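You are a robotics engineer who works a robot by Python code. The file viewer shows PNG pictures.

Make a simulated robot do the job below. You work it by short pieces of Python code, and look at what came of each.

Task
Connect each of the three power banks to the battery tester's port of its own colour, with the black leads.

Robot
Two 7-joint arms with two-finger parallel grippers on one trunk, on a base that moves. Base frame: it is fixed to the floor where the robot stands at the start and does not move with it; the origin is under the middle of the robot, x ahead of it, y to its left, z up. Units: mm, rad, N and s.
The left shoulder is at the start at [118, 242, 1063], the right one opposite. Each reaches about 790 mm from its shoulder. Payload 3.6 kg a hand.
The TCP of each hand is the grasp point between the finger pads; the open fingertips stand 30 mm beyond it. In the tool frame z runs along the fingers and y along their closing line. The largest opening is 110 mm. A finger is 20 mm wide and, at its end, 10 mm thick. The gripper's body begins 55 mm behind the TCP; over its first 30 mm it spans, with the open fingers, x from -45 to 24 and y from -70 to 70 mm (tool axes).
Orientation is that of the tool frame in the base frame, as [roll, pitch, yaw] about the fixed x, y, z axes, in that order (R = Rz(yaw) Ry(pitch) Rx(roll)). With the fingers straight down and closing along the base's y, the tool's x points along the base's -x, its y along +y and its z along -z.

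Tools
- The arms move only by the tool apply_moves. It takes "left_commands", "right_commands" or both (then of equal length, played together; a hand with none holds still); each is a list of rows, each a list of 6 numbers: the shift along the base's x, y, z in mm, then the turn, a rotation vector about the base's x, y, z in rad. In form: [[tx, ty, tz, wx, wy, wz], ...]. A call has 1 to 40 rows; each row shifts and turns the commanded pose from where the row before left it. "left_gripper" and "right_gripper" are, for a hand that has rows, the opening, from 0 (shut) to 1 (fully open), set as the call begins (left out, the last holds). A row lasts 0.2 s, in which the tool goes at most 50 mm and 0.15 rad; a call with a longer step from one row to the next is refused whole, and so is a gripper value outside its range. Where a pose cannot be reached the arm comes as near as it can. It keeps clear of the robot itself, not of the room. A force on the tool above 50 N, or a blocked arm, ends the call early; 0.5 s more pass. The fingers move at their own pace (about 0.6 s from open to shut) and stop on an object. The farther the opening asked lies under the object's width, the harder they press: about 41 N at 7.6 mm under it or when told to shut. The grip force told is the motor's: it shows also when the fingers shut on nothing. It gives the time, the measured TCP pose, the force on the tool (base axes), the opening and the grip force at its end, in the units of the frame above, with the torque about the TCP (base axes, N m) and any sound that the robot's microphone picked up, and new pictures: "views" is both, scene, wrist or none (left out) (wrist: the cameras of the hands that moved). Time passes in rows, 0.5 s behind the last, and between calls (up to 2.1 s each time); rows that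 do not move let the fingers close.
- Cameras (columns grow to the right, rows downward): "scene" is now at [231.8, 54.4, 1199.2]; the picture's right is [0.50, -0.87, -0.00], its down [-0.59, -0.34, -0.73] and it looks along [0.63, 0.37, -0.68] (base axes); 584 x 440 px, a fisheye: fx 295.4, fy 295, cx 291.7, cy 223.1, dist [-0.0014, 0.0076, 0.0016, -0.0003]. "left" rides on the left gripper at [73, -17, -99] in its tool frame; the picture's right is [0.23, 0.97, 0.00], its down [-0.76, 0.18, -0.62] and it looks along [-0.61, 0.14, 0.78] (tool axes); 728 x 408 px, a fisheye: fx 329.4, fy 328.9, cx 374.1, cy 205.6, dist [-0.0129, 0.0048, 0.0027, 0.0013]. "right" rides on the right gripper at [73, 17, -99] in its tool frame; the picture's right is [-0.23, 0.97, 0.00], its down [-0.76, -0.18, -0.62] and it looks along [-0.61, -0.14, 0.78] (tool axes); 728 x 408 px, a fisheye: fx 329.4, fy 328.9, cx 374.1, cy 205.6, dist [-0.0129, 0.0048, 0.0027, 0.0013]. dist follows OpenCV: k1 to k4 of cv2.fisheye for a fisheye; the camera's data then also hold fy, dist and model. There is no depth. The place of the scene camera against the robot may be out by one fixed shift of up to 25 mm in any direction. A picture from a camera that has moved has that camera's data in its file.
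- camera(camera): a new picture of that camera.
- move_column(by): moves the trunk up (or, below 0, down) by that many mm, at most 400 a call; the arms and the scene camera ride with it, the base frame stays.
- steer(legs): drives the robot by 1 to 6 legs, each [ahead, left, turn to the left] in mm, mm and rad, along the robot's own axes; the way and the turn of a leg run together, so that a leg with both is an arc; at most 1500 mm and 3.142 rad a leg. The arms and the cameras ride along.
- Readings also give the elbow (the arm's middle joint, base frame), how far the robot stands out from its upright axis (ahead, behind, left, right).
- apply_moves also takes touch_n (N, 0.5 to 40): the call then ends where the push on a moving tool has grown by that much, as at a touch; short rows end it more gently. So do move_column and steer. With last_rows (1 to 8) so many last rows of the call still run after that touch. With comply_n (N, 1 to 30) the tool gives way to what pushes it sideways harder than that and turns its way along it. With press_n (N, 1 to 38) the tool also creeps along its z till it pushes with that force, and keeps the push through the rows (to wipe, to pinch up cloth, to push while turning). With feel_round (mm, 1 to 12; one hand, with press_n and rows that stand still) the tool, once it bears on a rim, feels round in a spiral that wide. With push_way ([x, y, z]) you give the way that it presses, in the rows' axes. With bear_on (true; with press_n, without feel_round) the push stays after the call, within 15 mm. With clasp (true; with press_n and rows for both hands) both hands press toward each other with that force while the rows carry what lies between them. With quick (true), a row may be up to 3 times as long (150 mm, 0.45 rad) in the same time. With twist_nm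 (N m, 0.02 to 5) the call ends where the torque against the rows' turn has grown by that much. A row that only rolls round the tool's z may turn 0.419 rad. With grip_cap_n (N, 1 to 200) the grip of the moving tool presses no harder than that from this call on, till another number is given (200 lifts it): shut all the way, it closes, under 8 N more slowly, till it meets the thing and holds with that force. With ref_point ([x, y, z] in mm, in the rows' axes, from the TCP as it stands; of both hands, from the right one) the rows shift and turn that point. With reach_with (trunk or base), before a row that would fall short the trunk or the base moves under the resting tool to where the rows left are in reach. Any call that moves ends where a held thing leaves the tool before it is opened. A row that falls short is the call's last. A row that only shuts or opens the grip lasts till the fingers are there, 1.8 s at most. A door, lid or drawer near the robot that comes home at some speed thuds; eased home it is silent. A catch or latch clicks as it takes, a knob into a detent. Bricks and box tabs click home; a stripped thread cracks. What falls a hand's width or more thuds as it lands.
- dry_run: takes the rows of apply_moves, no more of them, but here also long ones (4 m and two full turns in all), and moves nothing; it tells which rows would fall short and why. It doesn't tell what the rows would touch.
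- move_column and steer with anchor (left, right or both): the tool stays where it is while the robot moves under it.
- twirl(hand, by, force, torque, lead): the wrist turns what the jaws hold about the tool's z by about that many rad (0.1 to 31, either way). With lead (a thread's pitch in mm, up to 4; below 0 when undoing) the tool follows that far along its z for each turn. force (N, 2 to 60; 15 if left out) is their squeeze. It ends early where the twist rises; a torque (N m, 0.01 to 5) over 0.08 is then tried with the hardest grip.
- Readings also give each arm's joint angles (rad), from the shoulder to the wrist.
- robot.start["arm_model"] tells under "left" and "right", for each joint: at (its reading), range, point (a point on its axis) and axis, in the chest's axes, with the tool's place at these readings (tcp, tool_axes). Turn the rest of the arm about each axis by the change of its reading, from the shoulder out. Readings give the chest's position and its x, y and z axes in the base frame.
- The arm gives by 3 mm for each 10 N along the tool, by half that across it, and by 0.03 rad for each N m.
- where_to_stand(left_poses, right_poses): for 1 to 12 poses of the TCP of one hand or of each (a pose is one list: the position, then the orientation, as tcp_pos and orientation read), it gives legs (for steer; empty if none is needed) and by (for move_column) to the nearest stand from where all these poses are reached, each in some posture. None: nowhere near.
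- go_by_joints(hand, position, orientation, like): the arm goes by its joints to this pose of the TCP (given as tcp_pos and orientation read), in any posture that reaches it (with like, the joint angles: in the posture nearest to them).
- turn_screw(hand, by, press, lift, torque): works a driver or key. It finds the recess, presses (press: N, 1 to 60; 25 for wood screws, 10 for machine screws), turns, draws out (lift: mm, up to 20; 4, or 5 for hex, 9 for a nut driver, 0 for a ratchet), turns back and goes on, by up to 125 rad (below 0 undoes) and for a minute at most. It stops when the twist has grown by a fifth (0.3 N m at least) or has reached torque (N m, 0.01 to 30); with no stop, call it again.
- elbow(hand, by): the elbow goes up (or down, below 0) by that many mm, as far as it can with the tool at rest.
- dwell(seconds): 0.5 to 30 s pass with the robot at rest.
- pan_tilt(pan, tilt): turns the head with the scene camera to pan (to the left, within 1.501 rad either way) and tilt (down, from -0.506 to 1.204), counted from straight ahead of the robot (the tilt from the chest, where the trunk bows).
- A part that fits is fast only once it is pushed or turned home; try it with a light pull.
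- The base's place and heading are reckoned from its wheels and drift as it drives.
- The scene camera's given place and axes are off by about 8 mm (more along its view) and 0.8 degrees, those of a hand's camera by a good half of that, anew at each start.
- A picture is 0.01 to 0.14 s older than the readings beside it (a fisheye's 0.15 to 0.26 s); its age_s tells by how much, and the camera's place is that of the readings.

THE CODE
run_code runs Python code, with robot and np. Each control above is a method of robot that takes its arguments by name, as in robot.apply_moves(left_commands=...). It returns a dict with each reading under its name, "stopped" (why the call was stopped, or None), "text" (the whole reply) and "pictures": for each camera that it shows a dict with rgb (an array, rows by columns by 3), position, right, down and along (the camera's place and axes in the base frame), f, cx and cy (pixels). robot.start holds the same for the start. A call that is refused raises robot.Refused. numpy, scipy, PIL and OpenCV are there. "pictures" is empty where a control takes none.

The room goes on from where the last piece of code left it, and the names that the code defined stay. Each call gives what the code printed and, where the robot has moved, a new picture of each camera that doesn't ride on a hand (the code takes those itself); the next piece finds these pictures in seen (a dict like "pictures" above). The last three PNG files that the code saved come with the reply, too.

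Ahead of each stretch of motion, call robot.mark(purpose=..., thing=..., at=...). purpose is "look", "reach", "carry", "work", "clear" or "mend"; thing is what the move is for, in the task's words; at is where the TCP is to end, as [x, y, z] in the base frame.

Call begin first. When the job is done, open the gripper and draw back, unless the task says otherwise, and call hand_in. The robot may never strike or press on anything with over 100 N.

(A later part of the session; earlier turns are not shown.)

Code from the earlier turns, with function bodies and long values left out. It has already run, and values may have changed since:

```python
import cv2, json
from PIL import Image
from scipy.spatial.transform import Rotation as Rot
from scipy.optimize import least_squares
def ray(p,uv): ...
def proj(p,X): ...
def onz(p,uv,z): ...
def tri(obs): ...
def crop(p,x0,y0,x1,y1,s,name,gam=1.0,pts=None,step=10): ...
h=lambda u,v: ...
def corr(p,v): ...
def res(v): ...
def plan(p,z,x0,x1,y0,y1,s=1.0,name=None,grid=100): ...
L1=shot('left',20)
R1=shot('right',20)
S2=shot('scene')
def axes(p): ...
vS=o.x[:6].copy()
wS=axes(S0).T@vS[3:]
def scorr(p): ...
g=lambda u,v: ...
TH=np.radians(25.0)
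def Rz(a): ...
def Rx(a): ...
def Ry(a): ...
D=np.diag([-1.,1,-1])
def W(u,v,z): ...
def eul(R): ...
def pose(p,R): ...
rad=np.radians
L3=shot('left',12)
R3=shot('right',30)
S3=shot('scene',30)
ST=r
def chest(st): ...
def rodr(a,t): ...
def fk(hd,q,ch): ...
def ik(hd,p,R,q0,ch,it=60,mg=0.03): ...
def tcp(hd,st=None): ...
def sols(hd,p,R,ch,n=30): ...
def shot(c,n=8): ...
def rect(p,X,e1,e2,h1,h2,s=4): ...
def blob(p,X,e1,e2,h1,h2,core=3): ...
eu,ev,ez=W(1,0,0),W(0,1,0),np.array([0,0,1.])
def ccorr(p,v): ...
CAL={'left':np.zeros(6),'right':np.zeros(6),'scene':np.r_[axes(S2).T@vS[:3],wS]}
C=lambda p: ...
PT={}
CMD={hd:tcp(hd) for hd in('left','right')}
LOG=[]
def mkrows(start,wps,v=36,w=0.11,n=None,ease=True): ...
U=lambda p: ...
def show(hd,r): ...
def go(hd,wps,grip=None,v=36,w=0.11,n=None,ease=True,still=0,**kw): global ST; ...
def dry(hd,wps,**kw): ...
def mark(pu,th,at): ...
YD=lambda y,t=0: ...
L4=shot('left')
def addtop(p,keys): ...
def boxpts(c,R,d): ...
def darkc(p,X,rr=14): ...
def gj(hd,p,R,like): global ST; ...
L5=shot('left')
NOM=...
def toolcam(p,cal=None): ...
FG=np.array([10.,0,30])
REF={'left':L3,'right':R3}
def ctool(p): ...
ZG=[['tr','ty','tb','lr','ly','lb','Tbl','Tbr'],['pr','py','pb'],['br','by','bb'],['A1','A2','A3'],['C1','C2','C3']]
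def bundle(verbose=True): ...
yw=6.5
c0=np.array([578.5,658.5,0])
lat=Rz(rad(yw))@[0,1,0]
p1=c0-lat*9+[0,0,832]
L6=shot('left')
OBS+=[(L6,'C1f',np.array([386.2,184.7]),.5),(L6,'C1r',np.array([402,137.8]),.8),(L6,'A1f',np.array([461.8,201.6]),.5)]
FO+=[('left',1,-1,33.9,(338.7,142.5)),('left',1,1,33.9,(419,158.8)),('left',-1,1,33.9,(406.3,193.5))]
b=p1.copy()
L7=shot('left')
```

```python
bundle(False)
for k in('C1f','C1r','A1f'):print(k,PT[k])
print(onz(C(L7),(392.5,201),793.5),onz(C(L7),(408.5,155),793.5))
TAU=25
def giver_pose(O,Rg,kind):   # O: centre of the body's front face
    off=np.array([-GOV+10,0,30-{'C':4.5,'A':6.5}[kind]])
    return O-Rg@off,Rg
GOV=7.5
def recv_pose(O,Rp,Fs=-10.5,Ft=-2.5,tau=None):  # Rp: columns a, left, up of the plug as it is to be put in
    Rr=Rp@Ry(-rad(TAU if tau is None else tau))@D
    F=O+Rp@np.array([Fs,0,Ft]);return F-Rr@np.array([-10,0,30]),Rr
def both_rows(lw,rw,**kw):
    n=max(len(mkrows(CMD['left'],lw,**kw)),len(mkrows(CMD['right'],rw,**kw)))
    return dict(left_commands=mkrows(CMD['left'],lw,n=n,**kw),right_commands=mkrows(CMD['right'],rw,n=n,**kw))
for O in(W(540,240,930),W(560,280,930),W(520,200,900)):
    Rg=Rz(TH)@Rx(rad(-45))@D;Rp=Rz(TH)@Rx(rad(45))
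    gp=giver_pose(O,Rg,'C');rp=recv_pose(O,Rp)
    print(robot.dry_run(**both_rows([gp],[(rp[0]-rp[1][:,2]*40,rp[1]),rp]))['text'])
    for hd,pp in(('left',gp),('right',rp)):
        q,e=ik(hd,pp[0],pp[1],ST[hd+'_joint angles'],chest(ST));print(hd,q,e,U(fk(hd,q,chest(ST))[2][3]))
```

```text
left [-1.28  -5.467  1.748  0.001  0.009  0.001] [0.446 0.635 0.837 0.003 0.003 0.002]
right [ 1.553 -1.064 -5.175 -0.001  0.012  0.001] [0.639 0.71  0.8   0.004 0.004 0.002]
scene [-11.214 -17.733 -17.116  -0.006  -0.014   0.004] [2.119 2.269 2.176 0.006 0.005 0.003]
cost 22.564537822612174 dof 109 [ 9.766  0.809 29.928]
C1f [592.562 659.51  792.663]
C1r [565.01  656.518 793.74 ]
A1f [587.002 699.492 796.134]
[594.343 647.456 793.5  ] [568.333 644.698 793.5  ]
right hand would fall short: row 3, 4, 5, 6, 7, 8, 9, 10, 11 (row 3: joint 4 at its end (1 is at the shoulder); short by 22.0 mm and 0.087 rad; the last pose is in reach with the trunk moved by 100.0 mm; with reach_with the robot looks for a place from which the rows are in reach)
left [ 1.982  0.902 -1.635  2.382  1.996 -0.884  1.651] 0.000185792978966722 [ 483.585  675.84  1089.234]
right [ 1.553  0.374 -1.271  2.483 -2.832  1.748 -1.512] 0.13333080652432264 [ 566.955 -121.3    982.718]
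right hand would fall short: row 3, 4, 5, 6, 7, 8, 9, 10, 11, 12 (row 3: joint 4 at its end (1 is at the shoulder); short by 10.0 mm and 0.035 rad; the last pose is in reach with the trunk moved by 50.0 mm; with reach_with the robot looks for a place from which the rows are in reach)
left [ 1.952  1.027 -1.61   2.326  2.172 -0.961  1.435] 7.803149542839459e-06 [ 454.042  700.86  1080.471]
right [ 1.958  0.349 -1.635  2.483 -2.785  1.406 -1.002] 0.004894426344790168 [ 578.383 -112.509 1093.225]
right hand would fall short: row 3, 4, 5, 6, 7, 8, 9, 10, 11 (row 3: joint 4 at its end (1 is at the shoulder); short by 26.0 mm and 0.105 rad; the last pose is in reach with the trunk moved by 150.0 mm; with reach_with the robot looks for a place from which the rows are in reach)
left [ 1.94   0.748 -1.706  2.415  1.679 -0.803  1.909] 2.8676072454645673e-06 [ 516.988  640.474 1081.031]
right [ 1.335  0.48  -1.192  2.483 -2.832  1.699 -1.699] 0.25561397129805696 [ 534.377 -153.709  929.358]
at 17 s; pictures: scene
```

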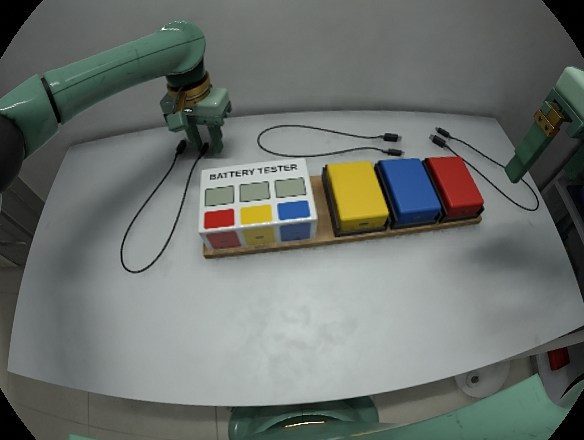

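```python
for tau,O,rl in[(0,W(600,280,950),45),(10,W(620,280,950),45),(20,W(660,300,950),45),(10,W(600,300,940),55)]:
    Rg=Rz(TH)@Rx(rad(-rl))@D;Rp=Rz(TH)@Rx(rad(90-rl))
    gp=giver_pose(O,Rg,'C');rp=recv_pose(O,Rp,tau=tau)
    print(tau,U(O),robot.dry_run(**both_rows([gp],[(rp[0]-rp[1][:,2]*40,rp[1]),rp]))['text'])
    for hd,pp in(('left',gp),('right',rp)):
        q,e=ik(hd,pp[0],pp[1],ST[hd+'_joint angles'],chest(ST));print('  ',hd,q,round(e,3),U(fk(hd,q,chest(ST))[2][3]))
for hd,v_ in[('left',237),('left',87),('left',-2),('left',-92),('right',-92),('right',287)]:
    for tau in(0,10,20):
        rp=recv_pose(W(555,v_,826),Rz(TH),tau=tau)
        print(hd,v_,tau,end=' ');dry(hd,[(rp[0]+ez*100,rp[1]),rp],v=48)
```

```text
0 [600. 280. 950.] every row is in reach
   left [ 1.973  0.965 -1.576  2.163  2.308 -1.044  1.355] 0.0 [ 468.875  688.87  1087.337]
   right [ 1.872  0.513 -1.452  2.113 -1.805  1.037 -1.791] 0.0 [ 563.228 -161.219 1072.154]
10 [620. 280. 950.] every row is in reach
   left [ 1.961  0.932 -1.569  2.083  2.341 -1.071  1.31 ] 0.0 [ 476.952  682.184 1085.892]
   right [ 1.911  0.507 -1.5    2.171 -2.071  1.03  -1.555] 0.001 [ 563.49  -159.427 1082.041]
20 [660. 300. 950.] every row is in reach
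   left [ 1.938  0.912 -1.554  1.915  2.446 -1.162  1.183] 0.0 [ 482.107  677.947 1081.884]
   right [ 1.915  0.411 -1.535  2.102 -2.342  1.088 -1.402] 0.0 [ 573.936 -131.225 1082.891]
10 [600. 300. 940.] every row is in reach
   left [ 1.796  1.099 -1.504  2.169  2.402 -0.932  1.066] 0.0 [ 436.146  713.378 1055.423]
   right [ 1.993  0.337 -1.526  2.119 -2.093  1.223 -1.534] 0.0 [ 577.509 -109.01  1107.05 ]
left 237 0 every row is in reach
left 237 10 every row is in reach
left 237 20 every row is in reach
left 87 0 every row is in reach
left 87 10 every row is in reach
left 87 20 every row is in reach
left -2 0 left hand would fall short: row 9, 10, 11, 12, 13 (row 9: joint 2 at its end (1 is at the shoulder); short by 8.0 mm and 0.0 rad; no clear posture reaches the last pose from here; it does with the base -71.0 mm ahead and -71.0 to the left; it does with the tool turned by [-0.244, -0.105, 0.0] rad about the base axes; with reach_with the robot looks for a place from which the rows are in reach)
left -2 10 left hand would fall short: row 9, 10, 11, 12, 13 (row 9: joint 2 at its end (1 is at the shoulder); short by 9.0 mm and 0.0 rad; no clear posture reaches the last pose from here; it does with the base -71.0 mm ahead and -71.0 to the left; it does with the tool turned by [-0.227, -0.105, -0.052] rad about the base axes; with reach_with the robot looks for a place from which the rows are in reach)
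left -2 20 left hand would fall short: row 9, 10, 11, 12, 13 (row 9: joint 2 at its end (1 is at the shoulder); short by 15.0 mm and 0.017 rad; no clear posture reaches the last pose from here; it does with the base -71.0 mm ahead and -71.0 to the left; it does with the tool turned by [-0.227, -0.105, -0.087] rad about the base axes; with reach_with the robot looks for a place from which the rows are in reach)
left -92 0 left hand would fall short: row 7, 8, 9, 10, 11, 12, 13, 14 (row 7: joint 2 at its end (1 is at the shoulder); short by 39.0 mm and 0.017 rad; no clear posture reaches the last pose from here; it does with the base 0.0 mm ahead and -200.0 to the left; with reach_with the robot looks for a place from which the rows are in reach)
left -92 10 left hand would fall short: row 7, 8, 9, 10, 11, 12, 13, 14, 15 (row 7: joint 2 at its end (1 is at the shoulder); short by 10.0 mm and 0.0 rad; no clear posture reaches the last pose from here; it does with the base -141.0 mm ahead and -141.0 to the left; with reach_with the robot looks for a place from which the rows are in reach)
left -92 20 left hand would fall short: row 7, 8, 9, 10, 11, 12, 13, 14, 15 (row 7: the arm would meet the other arm; short by 13.0 mm and 0.017 rad; no clear posture reaches the last pose from here; it does with the base -141.0 mm ahead and -141.0 to the left; with reach_with the robot looks for a place from which the rows are in reach)
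right -92 0 every row is in reach
right -92 10 right hand would fall short: row 3, 4, 5 (row 3: joint 4 at its end (1 is at the shoulder); short by 40.0 mm and 0.0 rad; the last pose is in reach with the trunk moved by 50.0 mm; with reach_with the robot looks for a place from which the rows are in reach)
right -92 20 right hand would fall short: row 3, 4, 5, 6, 7 (row 3: joint 4 at its end (1 is at the shoulder); short by 14.0 mm and 0.07 rad; the last pose is in reach with the trunk moved by 100.0 mm; with reach_with the robot looks for a place from which the rows are in reach)
right 287 0 every row is in reach
right 287 10 every row is in reach
right 287 20 every row is in reach
at 17 s; pictures: scene
```

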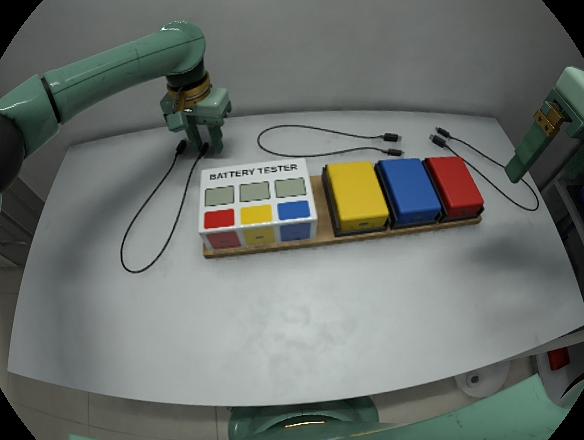

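```python
yw=6.2
p=np.array([597.2,649.2,810.8])
mark('reach','small plug of the left black lead',p)
go('left',[(p+[-6,-2,7],YD(yw)),(p,YD(yw))],grip=22,v=5,touch_n=5)
L8=shot('left');a=crop(L8,320,70,440,210,6,None,0.55);print(ctool(L8)[0]-CMD['left'][0])
Image.fromarray(a).save('a.png')
```

```text
left t 18.5 pos [597.4 649.3 811.4] uvz [815.8 336.  811.4] err [0.2 0.1 0.6] fkerr [-0.   0.5  0.3] rerr [-0.001 -0.001 -0.002] 
  F(uvz) [ 0.4  0.6 -0.2] M [ 0.    0.   -0.02] w 22.0 gf 0.1 q [1.847, 0.241, -1.815, 0.965, 2.201, -1.634, 0.862] elb [314.4, 696.4, 1054.0] chest [144.3, 293.8, 1067.4] stopped None
  >> left joints allow a turn about the tool's z of: [4.014, -2.443]
[-0.907 -1.651  2.752]
at 19 s; pictures: scene, a.png
```

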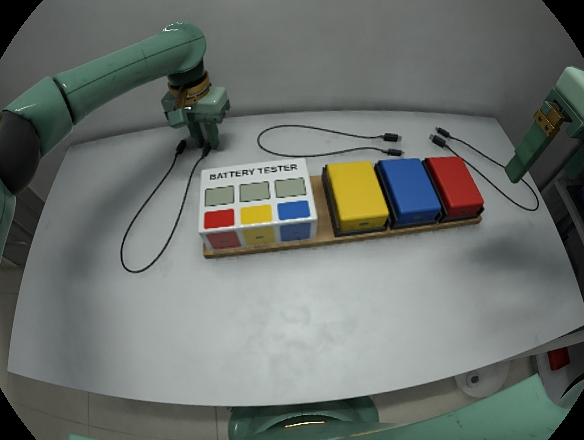

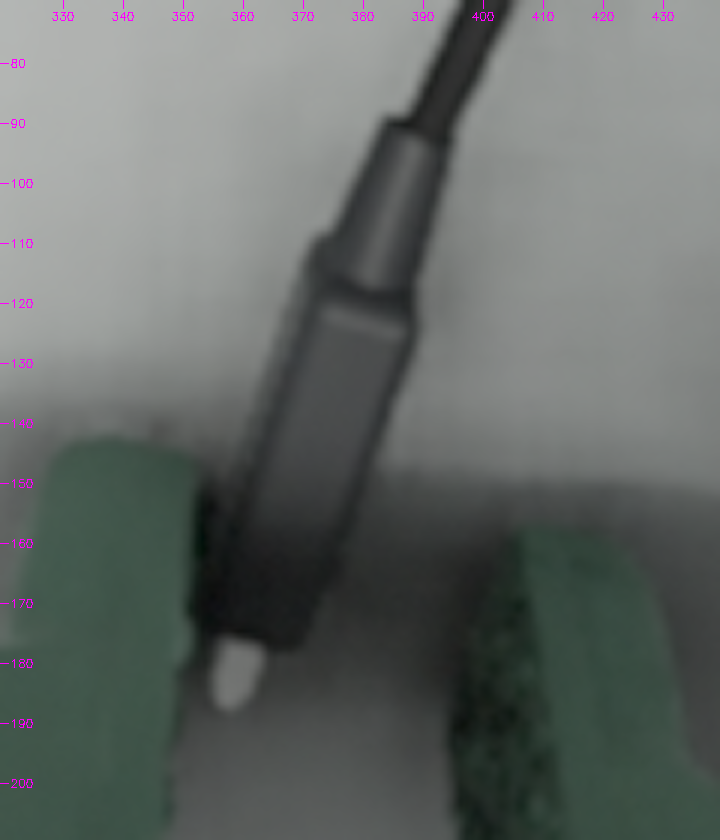

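```python
tc,Rt=ctool(L8)
for uv in[(362.5,176.3),(381,121)]:
    X=onz(C(L8),uv,793.3);print(X,Rt.T@(X-tc))
def grip(hd,w,n=1,**kw):
    global ST
    r=robot.apply_moves(**{hd+'_commands':[[0.]*6]*n,hd+'_gripper':w/110},**kw);ST=r;show(hd,r);return r
X=Rt.T@(onz(C(L8),(362.5,176.3),793.3)-tc)
if 0<X[0]<4:
    grip('left',0)
    L9=shot('left');crop(L9,320,70,440,210,6,'a.png',0.55);print(ctool(L9)[0]-CMD['left'][0])
```

```text
[595.443 642.096 793.3  ] [ 1.453 -5.291 20.261]
[569.316 640.688 793.3  ] [27.58  -3.889 20.228]
left t 19.3 pos [597.8 648.4 811.7] uvz [815.8 335.  811.7] err [ 0.6 -0.8  0.9] fkerr [ 0.4 -0.2  1. ] rerr [-0.001 -0.001 -0.002] 
  F(uvz) [0.1 0.2 0.1] M [-0.05 -0.04 -0.01] w 6.8 gf 40.7 q [1.848, 0.239, -1.815, 0.963, 2.203, -1.635, 0.862] elb [314.4, 696.4, 1054.0] chest [144.3, 293.7, 1067.4] stopped None
  >> left_mean force: [0.12, 0.17, -0.23]
  >> right_mean force: [-0.21, -0.46, 0.03]
  >> left joints allow a turn about the tool's z of: [4.014, -2.443]
[-0.772 -1.7    2.691]
at 19 s; pictures: scene, a.png
```

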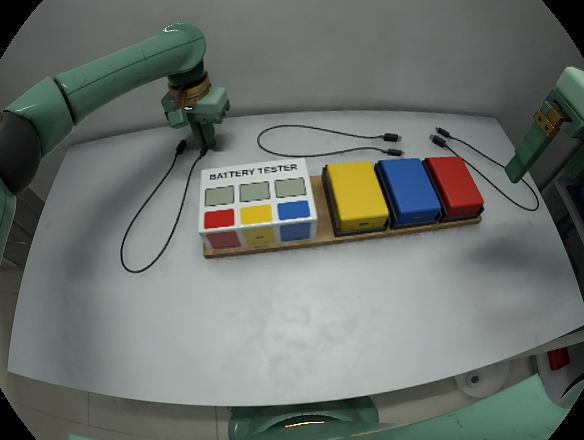

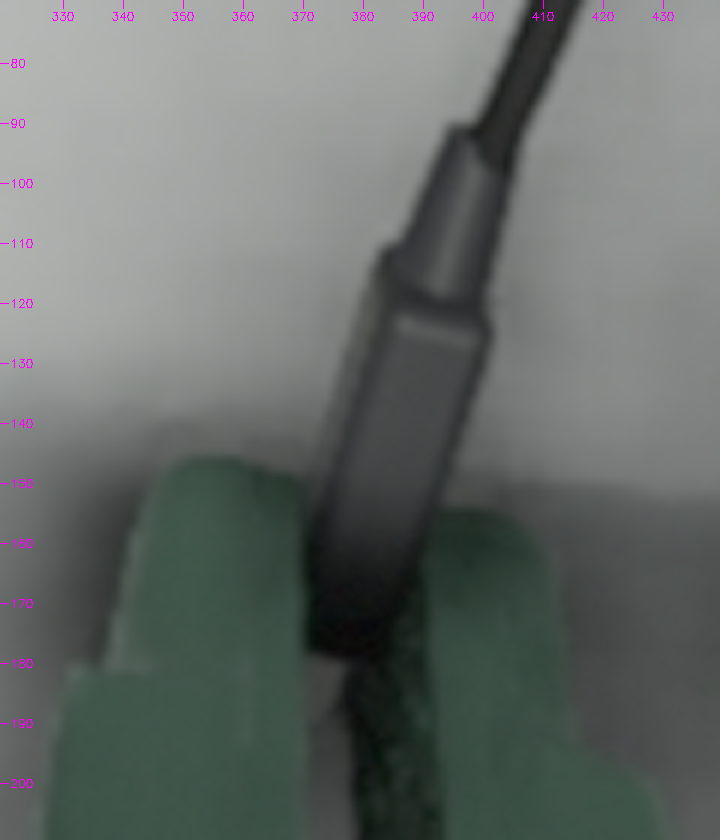

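```python
def go2(lw,rw,lg=None,rg=None,still=0,test=True,v=36,w=0.11,**kw):
    global ST
    a=both_rows(lw,rw,v=v,w=w)
    if test:
        t=robot.dry_run(**a)['text']
        if 'every row' not in t:print(t);raise RuntimeError('short')
    for k in list(a):a[k]+=[[0.]*6]*still
    if lg is not None:a['left_gripper']=lg/110
    if rg is not None:a['right_gripper']=rg/110
    r=robot.apply_moves(**a,**kw);ST=r
    for hd,wps in(('left',lw),('right',rw)):
        CMD[hd]=(np.array(wps[-1][0],float),wps[-1][1]);show(hd,r);LOG.append((hd,CMD[hd],{k:v for k,v in r.items() if k!='pictures'}))
    return r
TAU=10;GOV=8.3
O=W(600,330,930);Rg=Rz(TH)@Rx(rad(-45))@D;gp=giver_pose(O,Rg,'C')
mark('carry','small plug of the left black lead',gp[0])
go2([(W(790,345,880),Rz(rad(10))@Rx(rad(-8))@D),gp],[(W(545,-60,840),YD(25,10))],rg=60,v=28)
R4=shot('right',20);L10=shot('left');S4=shot('scene')
crop(R4,0,0,728,408,2,'a.png',0.8,step=50,pts=[proj(C(R4),PT[k]) for k in('br','bb','by')]);crop(L10,0,0,728,408,2,'b.png',0.8,step=50);crop(S4,40,40,400,340,4,'c.png',0.8,step=50)
```

```text
right hand would fall short: row 10 (row 10: joint 4 at its end (1 is at the shoulder); short by 18.0 mm and 0.017 rad; the last pose is in reach with the trunk moved by 50.0 mm; with reach_with the robot looks for a place from which the rows are in reach)
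Traceback (most recent call last):
  File "code22", line 18, in <module>
    go2([(W(790,345,880),Rz(rad(10))@Rx(rad(-8))@D),gp],[(W(545,-60,840),YD(25,10))],rg=60,v=28)
    ~~~^^^^^^^^^^^^^^^^^^^^^^^^^^^^^^^^^^^^^^^^^^^^^^^^^^^^^^^^^^^^^^^^^^^^^^^^^^^^^^^^^^^^^^^^^
  File "code22", line 7, in go2
    if 'every row' not in t:print(t);raise RuntimeError('short')
                                     ^^^^^^^^^^^^^^^^^^^^^^^^^^^
RuntimeError: short
at 19 s; pictures: scene
```

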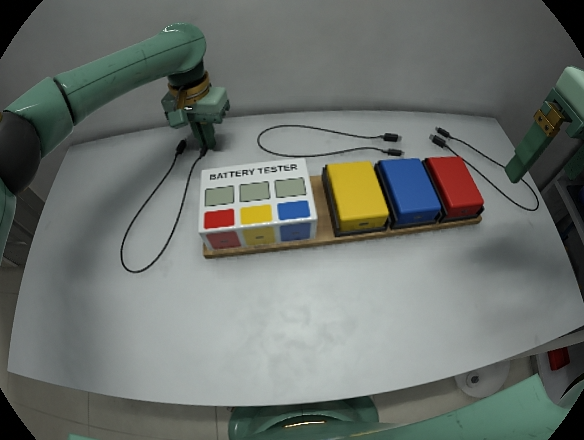

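```python
mark('carry','small plug of the left black lead',CMD['left'][0]+ez*45)
r=robot.move_column(by=45);ST=r
for hd in CMD:
    show(hd,r);CMD[hd]=((tcp(hd)[0]+fk(hd,r[hd+'_joint angles'],chest(r))[0])/2,tcp(hd)[1])
print(r['chest axes'],U(r['chest position']))
for t_ in(10,15,20):
    print(robot.dry_run(**both_rows([gp],[(W(545,-60,835),YD(25,t_))]))['text'])
dry('left',[([590,700,811],YD(8))])
s,be=sols('right',[800,200,812],YD(80),chest(ST),8);print(s,be)
```

```text
left t 20.5 pos [598.1 649.3 855. ] uvz [816.5 335.7 855. ] err [ 0.9  0.1 44.2] fkerr [ 0.2  1.1 43.2] rerr [0.002 0.004 0.001] 
  F(uvz) [ 0.5 -0.   0.3] M [0.01 0.02 0.01] w 6.8 gf 41.2 q [1.58, 0.155, -1.285, 0.778, 1.873, -1.944, 0.885] elb [305.0, 659.7, 1048.5] chest [127.9, 286.2, 1110.7] stopped None
right t 20.5 pos [ 521.8  136.1 1064.8] uvz [ 530.4  -97.2 1064.8] err [-0.4  0.5 43.5] fkerr [-0.5 -0.5 43.4] rerr [ 0.001  0.004 -0.001] 
  F(uvz) [0.3 1.2 0.5] M [ 0.02  0.   -0.01] w 110.2 gf 0.0 q [2.143, 1.251, -1.398, 2.234, -2.08, 2.419, -3.004] elb [479.4, -133.0, 1156.6] chest [127.9, 286.2, 1110.7] stopped None
[[0.8791, 0.4208, -0.2238], [-0.4318, 0.902, 0.0001], [0.2019, 0.0965, 0.9746]] [ 236.87   205.332 1110.7  ]
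every row is in reach
every row is in reach
right hand would fall short: row 7 (row 7: joint 4 at its end (1 is at the shoulder); short by 32.0 mm and 0.052 rad; the last pose is in reach with the trunk moved by 50.0 mm; with reach_with the robot looks for a place from which the rows are in reach)
every row is in reach
[array([1.242, 0.073, 0.412, 0.816, 2.017, 2.247, 1.028]), array([ 1.936,  0.465, -2.536,  0.818, -1.128,  1.256,  1.917]), array([ 1.889,  0.515, -2.355,  0.817,  2.555, -1.323, -0.454]), array([ 1.493, -0.153,  1.272,  0.816,  1.362,  1.87 ,  0.972])] 5.1668001240685506e-05
at 21 s; pictures: scene
```

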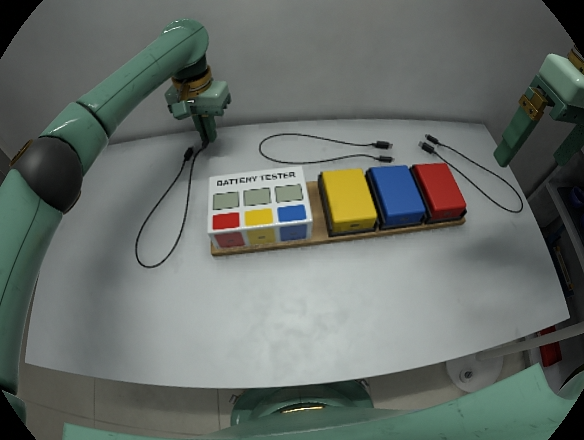

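```python
mark('carry','small plug of the left black lead',gp[0])
go2([gp],[(W(545,-60,835),YD(25,15))],rg=60,v=28)
R4=shot('right',20);L10=shot('left');S4=shot('scene')
crop(R4,0,0,728,408,2,'a.png',0.8,step=50,pts=[proj(C(R4),PT[k]) for k in('br','bb','by')]);crop(L10,0,0,728,408,2,'b.png',0.8,step=50);crop(S4,40,40,400,340,4,'c.png',0.8,step=50)
```

```text
left t 23.1 pos [397.8 571.1 949.9] uvz [601.9 349.5 949.9] err [-0.4  1.4  1.9] fkerr [-0.7 -1.   3. ] rerr [ 0.002 -0.006  0.002] 
  F(uvz) [ 0.2 -0.6 -0.6] M [ 0.01 -0.02 -0.03] w 6.8 gf 41.0 q [1.206, 0.993, -0.934, 2.1, 2.201, -1.391, 1.33] elb [84.0, 806.7, 1017.1] chest [127.6, 285.0, 1112.3] stopped None
  >> left joints allow a turn about the tool's z of: [5.236, -1.92]
  >> right joints allow a turn about the tool's z of: [5.585, -0.698]
right t 23.1 pos [519.  174.4 837. ] uvz [544.1 -61.3 837. ] err [-0.3 -1.5  2. ] fkerr [-0.4 -2.3  2. ] rerr [ 0.002 -0.006  0.   ] 
  F(uvz) [ 0.1 -0.2  0.2] M [-0.01  0.   -0.01] w 60.0 gf 0.1 q [1.478, 1.253, -1.614, 2.473, -2.651, 1.627, -2.328] elb [479.7, -133.7, 1067.8] chest [127.6, 285.0, 1112.3] stopped None
  >> left joints allow a turn about the tool's z of: [5.236, -1.92]
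  >> right joints allow a turn about the tool's z of: [5.585, -0.698]
at 23 s; pictures: scene, a.png, b.png, c.png
```

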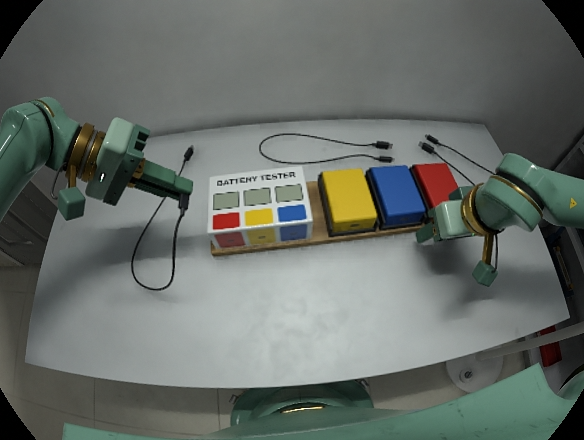

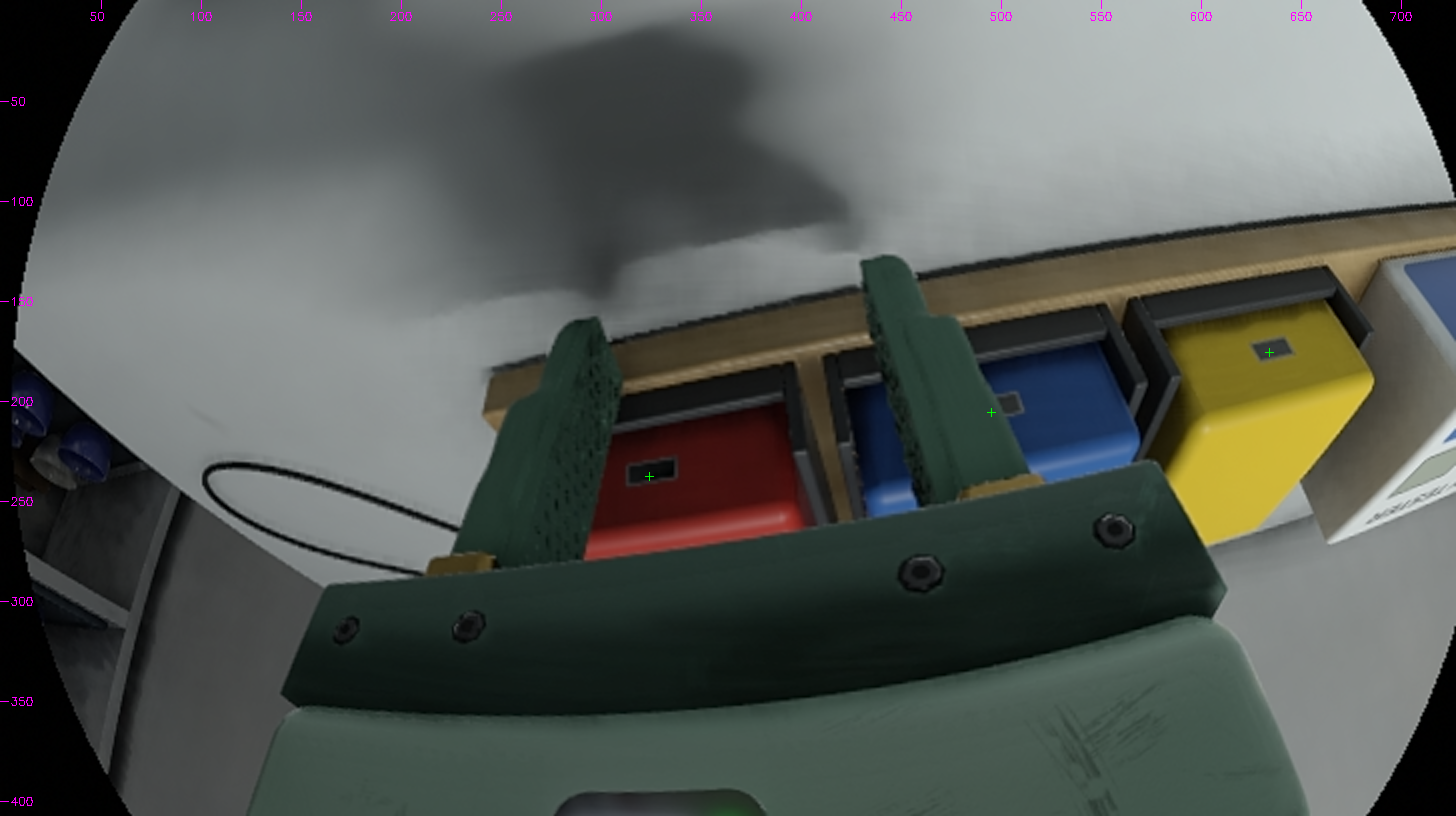

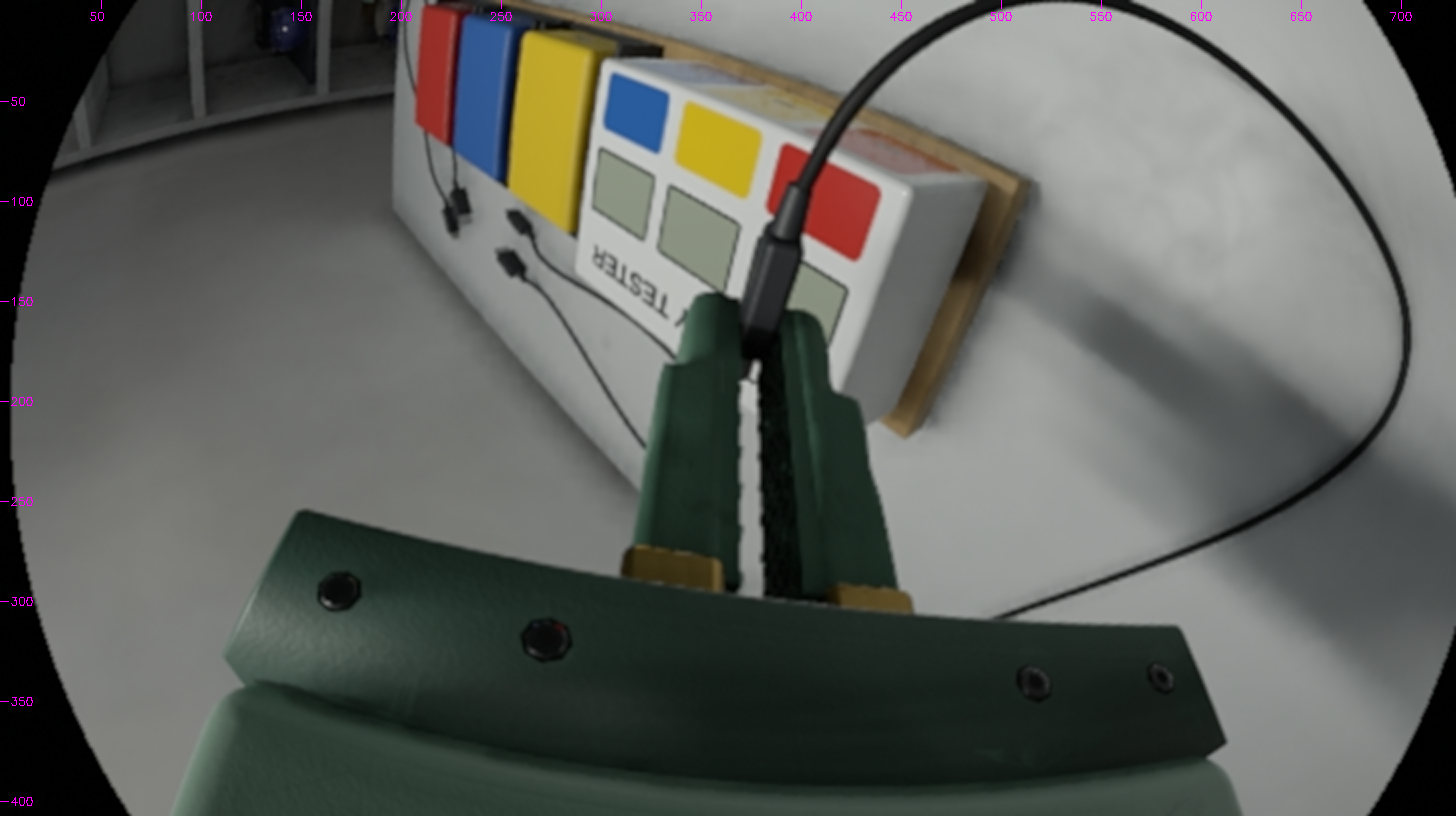

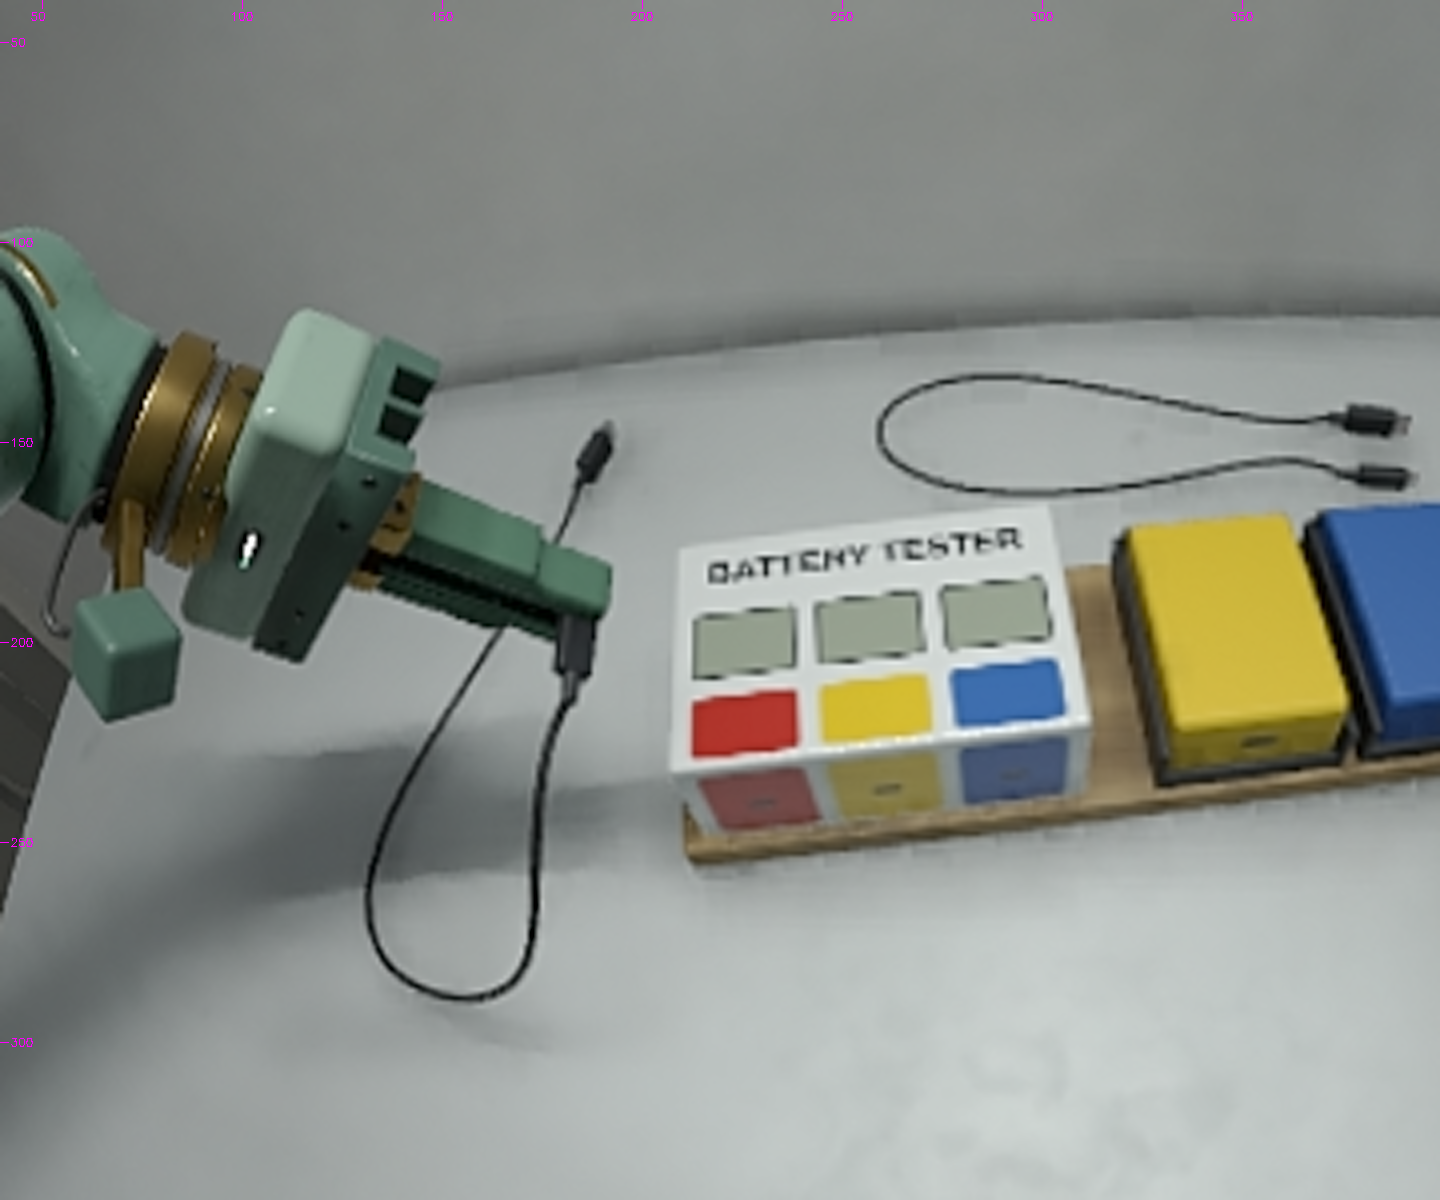

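```python
TB=rad(25.9);bu=Rz(TB)@[1,0,0];bv=Rz(TB)@[0,1,0]
def face(p,X,h1=14,h2=9,s=24,gam=0.5):
    im,G=rect(C(p),X,-bv,-ez,h1,h2,s);a=(255*(np.clip(im,0,255)/255)**gam).astype(np.uint8).copy()
    cv2.drawMarker(a,(a.shape[1]//2,a.shape[0]//2),(0,255,0),0,9);return a
a=np.hstack([face(R4,PT['br']),face(R4,PT['by'])]);b=np.hstack([face(R4,PT['bb']),face(R4,PT['bb'])*0])
Image.fromarray(np.vstack([a,b])).save('a.png')
Image.fromarray(np.hstack([crop(R4,305,220,345,252,12,None,0.5),crop(R4,485,186,525,218,12,None,0.5),crop(R4,616,158,656,190,12,None,0.5)])).save('b.png')
for p in(R4,L10):print(ctool(p)[0]-CMD[p['cam']][0],Rot.from_matrix(ctool(p)[1]@CMD[p['cam']][1].T).as_rotvec())
addtop(L10,['tb','ty','lb','ly']);addtop(S4,['tr','tb','ty','lb','ly','lr'])
```

```text
[-1.329 -1.113  2.232] [ 0.001 -0.006 -0.001]
[-1.217 -2.309  4.049] [ 0.003 -0.005  0.002]
tb [ 0.1 -1.9  0. ] 1080; ty [ 0.3 -1.6 -0. ] 1072; lb [ 0.5 -2.  -0. ] 1394; ly skip

tr [-0.9  0.  -0. ] 1087; tb [-0.7 -0.2  0. ] 1099; ty [-0.7 -0.1 -0. ] 1087; lb [-0.6 -0.1 -0. ] 1399; ly [-0.6 -0.1  0. ] 1404; lr [-0.8 -0.2  0. ] 1389;
at 23 s; pictures: a.png, b.png
```

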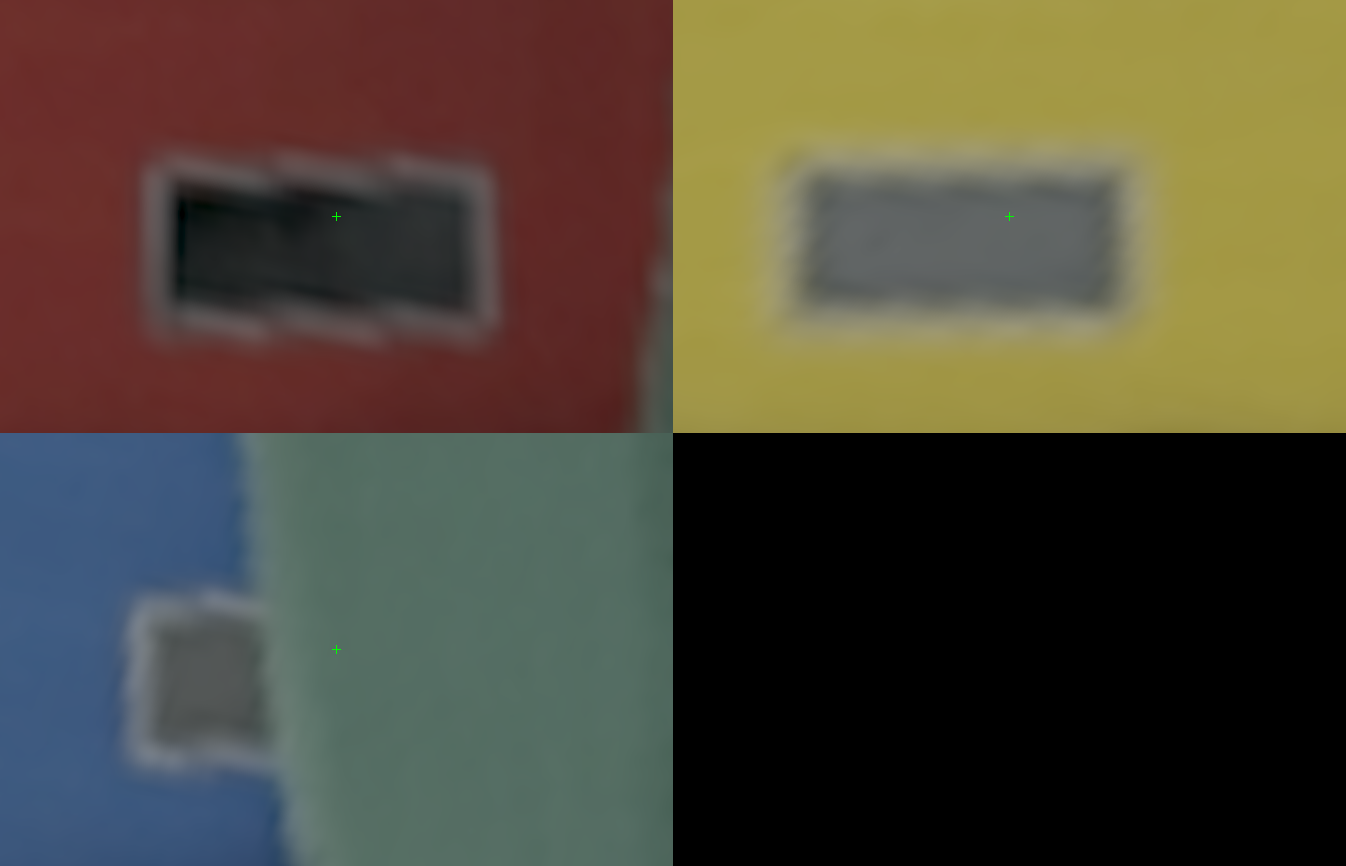

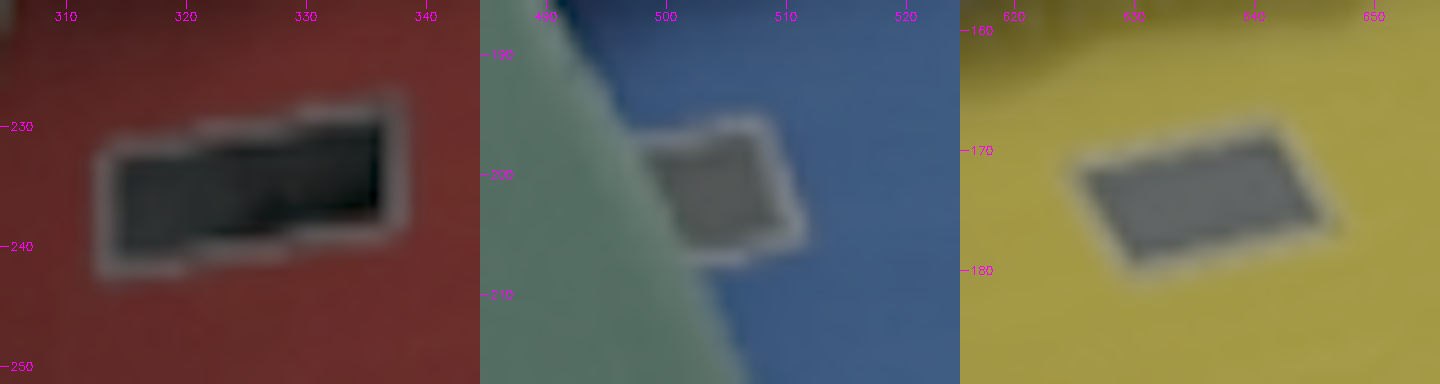

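```python
OBS+=[(R4,'br',np.array([325.3,235.3]),.3),(R4,'by',np.array([635.7,174.3]),.3),(R4,'bb',proj(C(R4),PT['bb']+bv*1.25-ez*1.35),.5),(R4,'Tbr',np.array(h(1329,544)),.8)]
bundle()
def held(p,uv,lat=0):   # point of a plug in the giver's middle plane, in tool axes
    o_,d=ray(toolcam(p),uv);return o_+d*(lat-o_[1])/d[1]
for p in(L9,L10):print(onz(toolcam(p),(394,122.5),20.25))
Image.fromarray(np.hstack([crop(L9,340,80,420,200,6,None,0.55),crop(L10,340,80,420,200,6,None,0.55)])).save('b.png')
OG=np.array([1.6,0,26.3])
Oh=CMD['left'][0]+CMD['left'][1]@OG;Rp=Rz(TH)@Rx(rad(45))
rp=recv_pose(Oh,Rp,Fs=-10.8,Ft=-4);pre=(rp[0]-rp[1][:,2]*24,rp[1])
mark('reach','small plug of the left black lead',pre[0])
wp=[(W(548,60,915),Rz(TH)@Rx(rad(10))@Ry(rad(-10))@D),pre]
dry('right',wp)
```

```text
left [-1.278 -5.484  1.467 -0.     0.009  0.002] [0.422 0.573 0.76  0.003 0.003 0.001]
right [ 1.608 -0.868 -5.389 -0.001  0.011  0.001] [0.599 0.683 0.737 0.004 0.003 0.002]
scene [-11.389 -17.499 -17.054  -0.005  -0.014   0.005] [2.026 2.161 1.823 0.005 0.004 0.003]
cost 24.95869079263971 dof 135 [ 9.779  0.84  29.738]
A1 [572.  696.8 790.7] [812.9 389.8 790.7] [1.9 3.  2.2]
A1f [586.7 699.2 796.7] [827.3 385.7 796.7] [1.8 1.3 2.5]
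A2 [725.8 304.3 790.7] [786.4 -31.  790.7] [2.  1.2 2.1]
A3 [760.5 199.9 790.7] [ 773.7 -140.2  790.7] [2.6 1.3 2.2]
C1 [578.  657.4 788.8] [801.6 351.5 788.8] [1.8 2.7 2.1]
C1f [592.1 659.3 793.4] [815.3 347.2 793.4] [2.5 1.  3.5]
C1r [564.7 656.3 794.3] [789.2 356.2 794.3] [1.7 0.8 2.9]
C2 [688.  291.5 788.8] [746.7 -26.6 788.8] [1.8 1.1 2.1]
C3 [796.9 187.3 788.9] [ 801.4 -167.1  788.9] [2.8 1.4 2.1]
Tbl [481.9 575.7 860.8] [680.1 318.1 860.8] [0.8 0.6 1.1]
Tbr [549.9 433.9 861.5] [681.8 160.8 861.5] [0.8 0.8 1. ]
bb [526.5 243.4 826.3] [580.1  -1.9 826.3] [0.9 0.8 1.1]
br [565.6 162.9 826.4] [581.4 -91.4 826.4] [1.2 0.6 1.1]
by [487.3 323.6 826.6] [578.4  87.4 826.6] [0.7 1.1 1.1]
lb [490.4 436.2 861.6] [628.9 188.1 861.6] [0.7 0.6 1. ]
lr [446.8 526.2 861.5] [627.3 288.1 861.5] [0.7 0.6 1.1]
ly [468.6 481.2 861.5] [628.1 238.1 861.5] [0.7 0.6 1. ]
py [420.1 458.4 827.7] [574.4 237.9 827.7] [1.  1.1 1.5]
tb [457.  419.9 861.4] [591.6 187.4 861.4] [0.7 0.6 1. ]
tr [413.3 509.9 861.4] [590.1 287.5 861.4] [0.7 0.7 1.1]
ty [435.1 464.9 861.4] [590.8 237.5 861.4] [0.7 0.6 1. ]
scene [-0.042  0.098 -0.021 -0.    -0.    -0.   ] rms 0.26 worst Tbr 0.64
right [ 0.046  0.012 -0.374  0.     0.001  0.001] rms 0.22 worst Tbl 0.69
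left [-0.155  0.04  -0.315  0.    -0.001 -0.   ] rms 0.26 worst Tbl 1.0
left [-0.088  0.122  0.504  0.    -0.    -0.   ] rms 0.24 worst Tbr 0.67
left [-0.003 -0.627 -0.3    0.     0.001  0.001] rms 0.44 worst Tbl 0.94
left [ 0.068 -0.12  -0.084  0.     0.     0.   ] rms 0.14 worst C1r 0.21
left [ 0.472  0.338  0.218 -0.001  0.001  0.   ] rms 0.05 worst tb 0.07
scene [ 0.029 -0.109  0.053  0.     0.     0.   ] rms 0.04 worst tr 0.08
right [-0.298  0.513  0.219 -0.001 -0.001  0.   ] rms 0.11 worst Tbr 0.22
[28.083  1.071 20.25 ]
[28.083  1.071 20.25 ]
every row is in reach
at 23 s; pictures: scene, b.png
```

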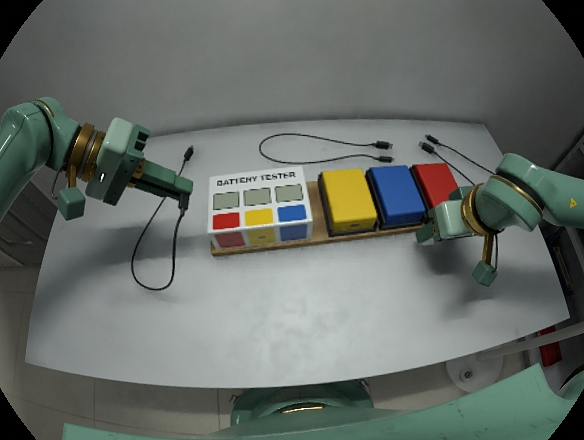

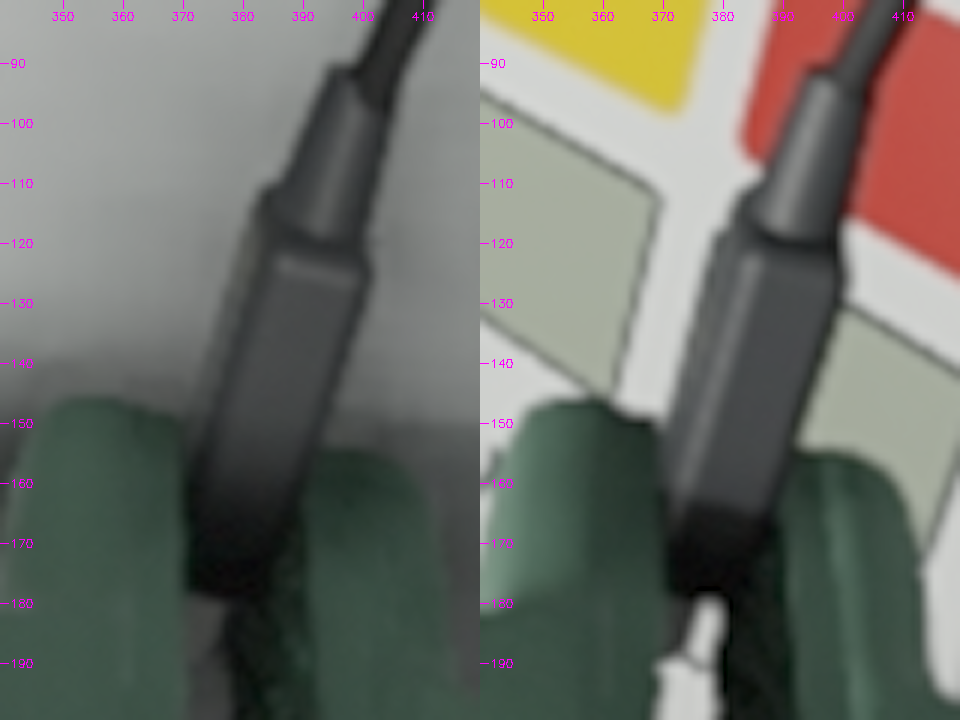

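```python
go('right',wp,grip=28,still=1)
R5=shot('right');L11=shot('left')
def wire(a,p,pts3,x0,y0,s,col=(0,255,0)):
    uv=(proj(p,pts3)-[x0,y0]+.5)*s
    for i in range(8):
        for j in(1,2,4):
            if not i&j:cv2.line(a,tuple(uv[i].astype(int)),tuple(uv[i|j].astype(int)),col,1)
DIM={'C':((26.3,12.2,6.8),(6.7,8.3,2.5)),'A':((28,16,8.3),(11,12,4.5))}
def plugwire(a,p,O,Rp,kind,x0,y0,s):
    b,n=DIM[kind];wire(a,p,boxpts(O-Rp[:,0]*b[0]/2,Rp,b),x0,y0,s);wire(a,p,boxpts(O+Rp[:,0]*n[0]/2,Rp,n),x0,y0,s,(255,255,0))
tl,Rl=ctool(L11);Oc=tl+Rl@OG;Rpc=Rl@Rg.T@Rp
a=crop(R5,310,50,430,210,6,None,0.55);plugwire(a,C(R5),Oc,Rpc,'C',310,50,6)
b=crop(L11,300,50,420,210,6,None,0.55);plugwire(b,C(L11),Oc,Rpc,'C',300,50,6)
Image.fromarray(np.hstack([a,b])).save('a.png')
for p in(R5,L11):print(ctool(p)[0]-CMD[p['cam']][0],Rot.from_matrix(ctool(p)[1]@CMD[p['cam']][1].T).as_rotvec())
```

```text
right t 26.0 pos [390.8 508.  964.8] uvz [568.9 295.2 964.8] err [-0.8 -1.1  1.8] fkerr [-1.9  0.6  2.4] rerr [-0.    -0.001  0.001] 
  F(uvz) [-0.9 -1.2 -0.5] M [ 0.   -0.01  0.03] w 28.2 gf 0.1 q [1.389, 0.328, -1.222, 2.126, -2.489, 1.407, -1.773] elb [535.3, 132.8, 998.8] chest [126.5, 286.0, 1114.2] stopped None
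  >> right joints allow a turn about the tool's z of: [5.236, -2.967]
[-1.744 -0.817  1.49 ] [ 0.002 -0.002  0.001]
[-1.029 -2.07   3.824] [ 0.003 -0.005  0.002]
at 26 s; pictures: scene, a.png
```

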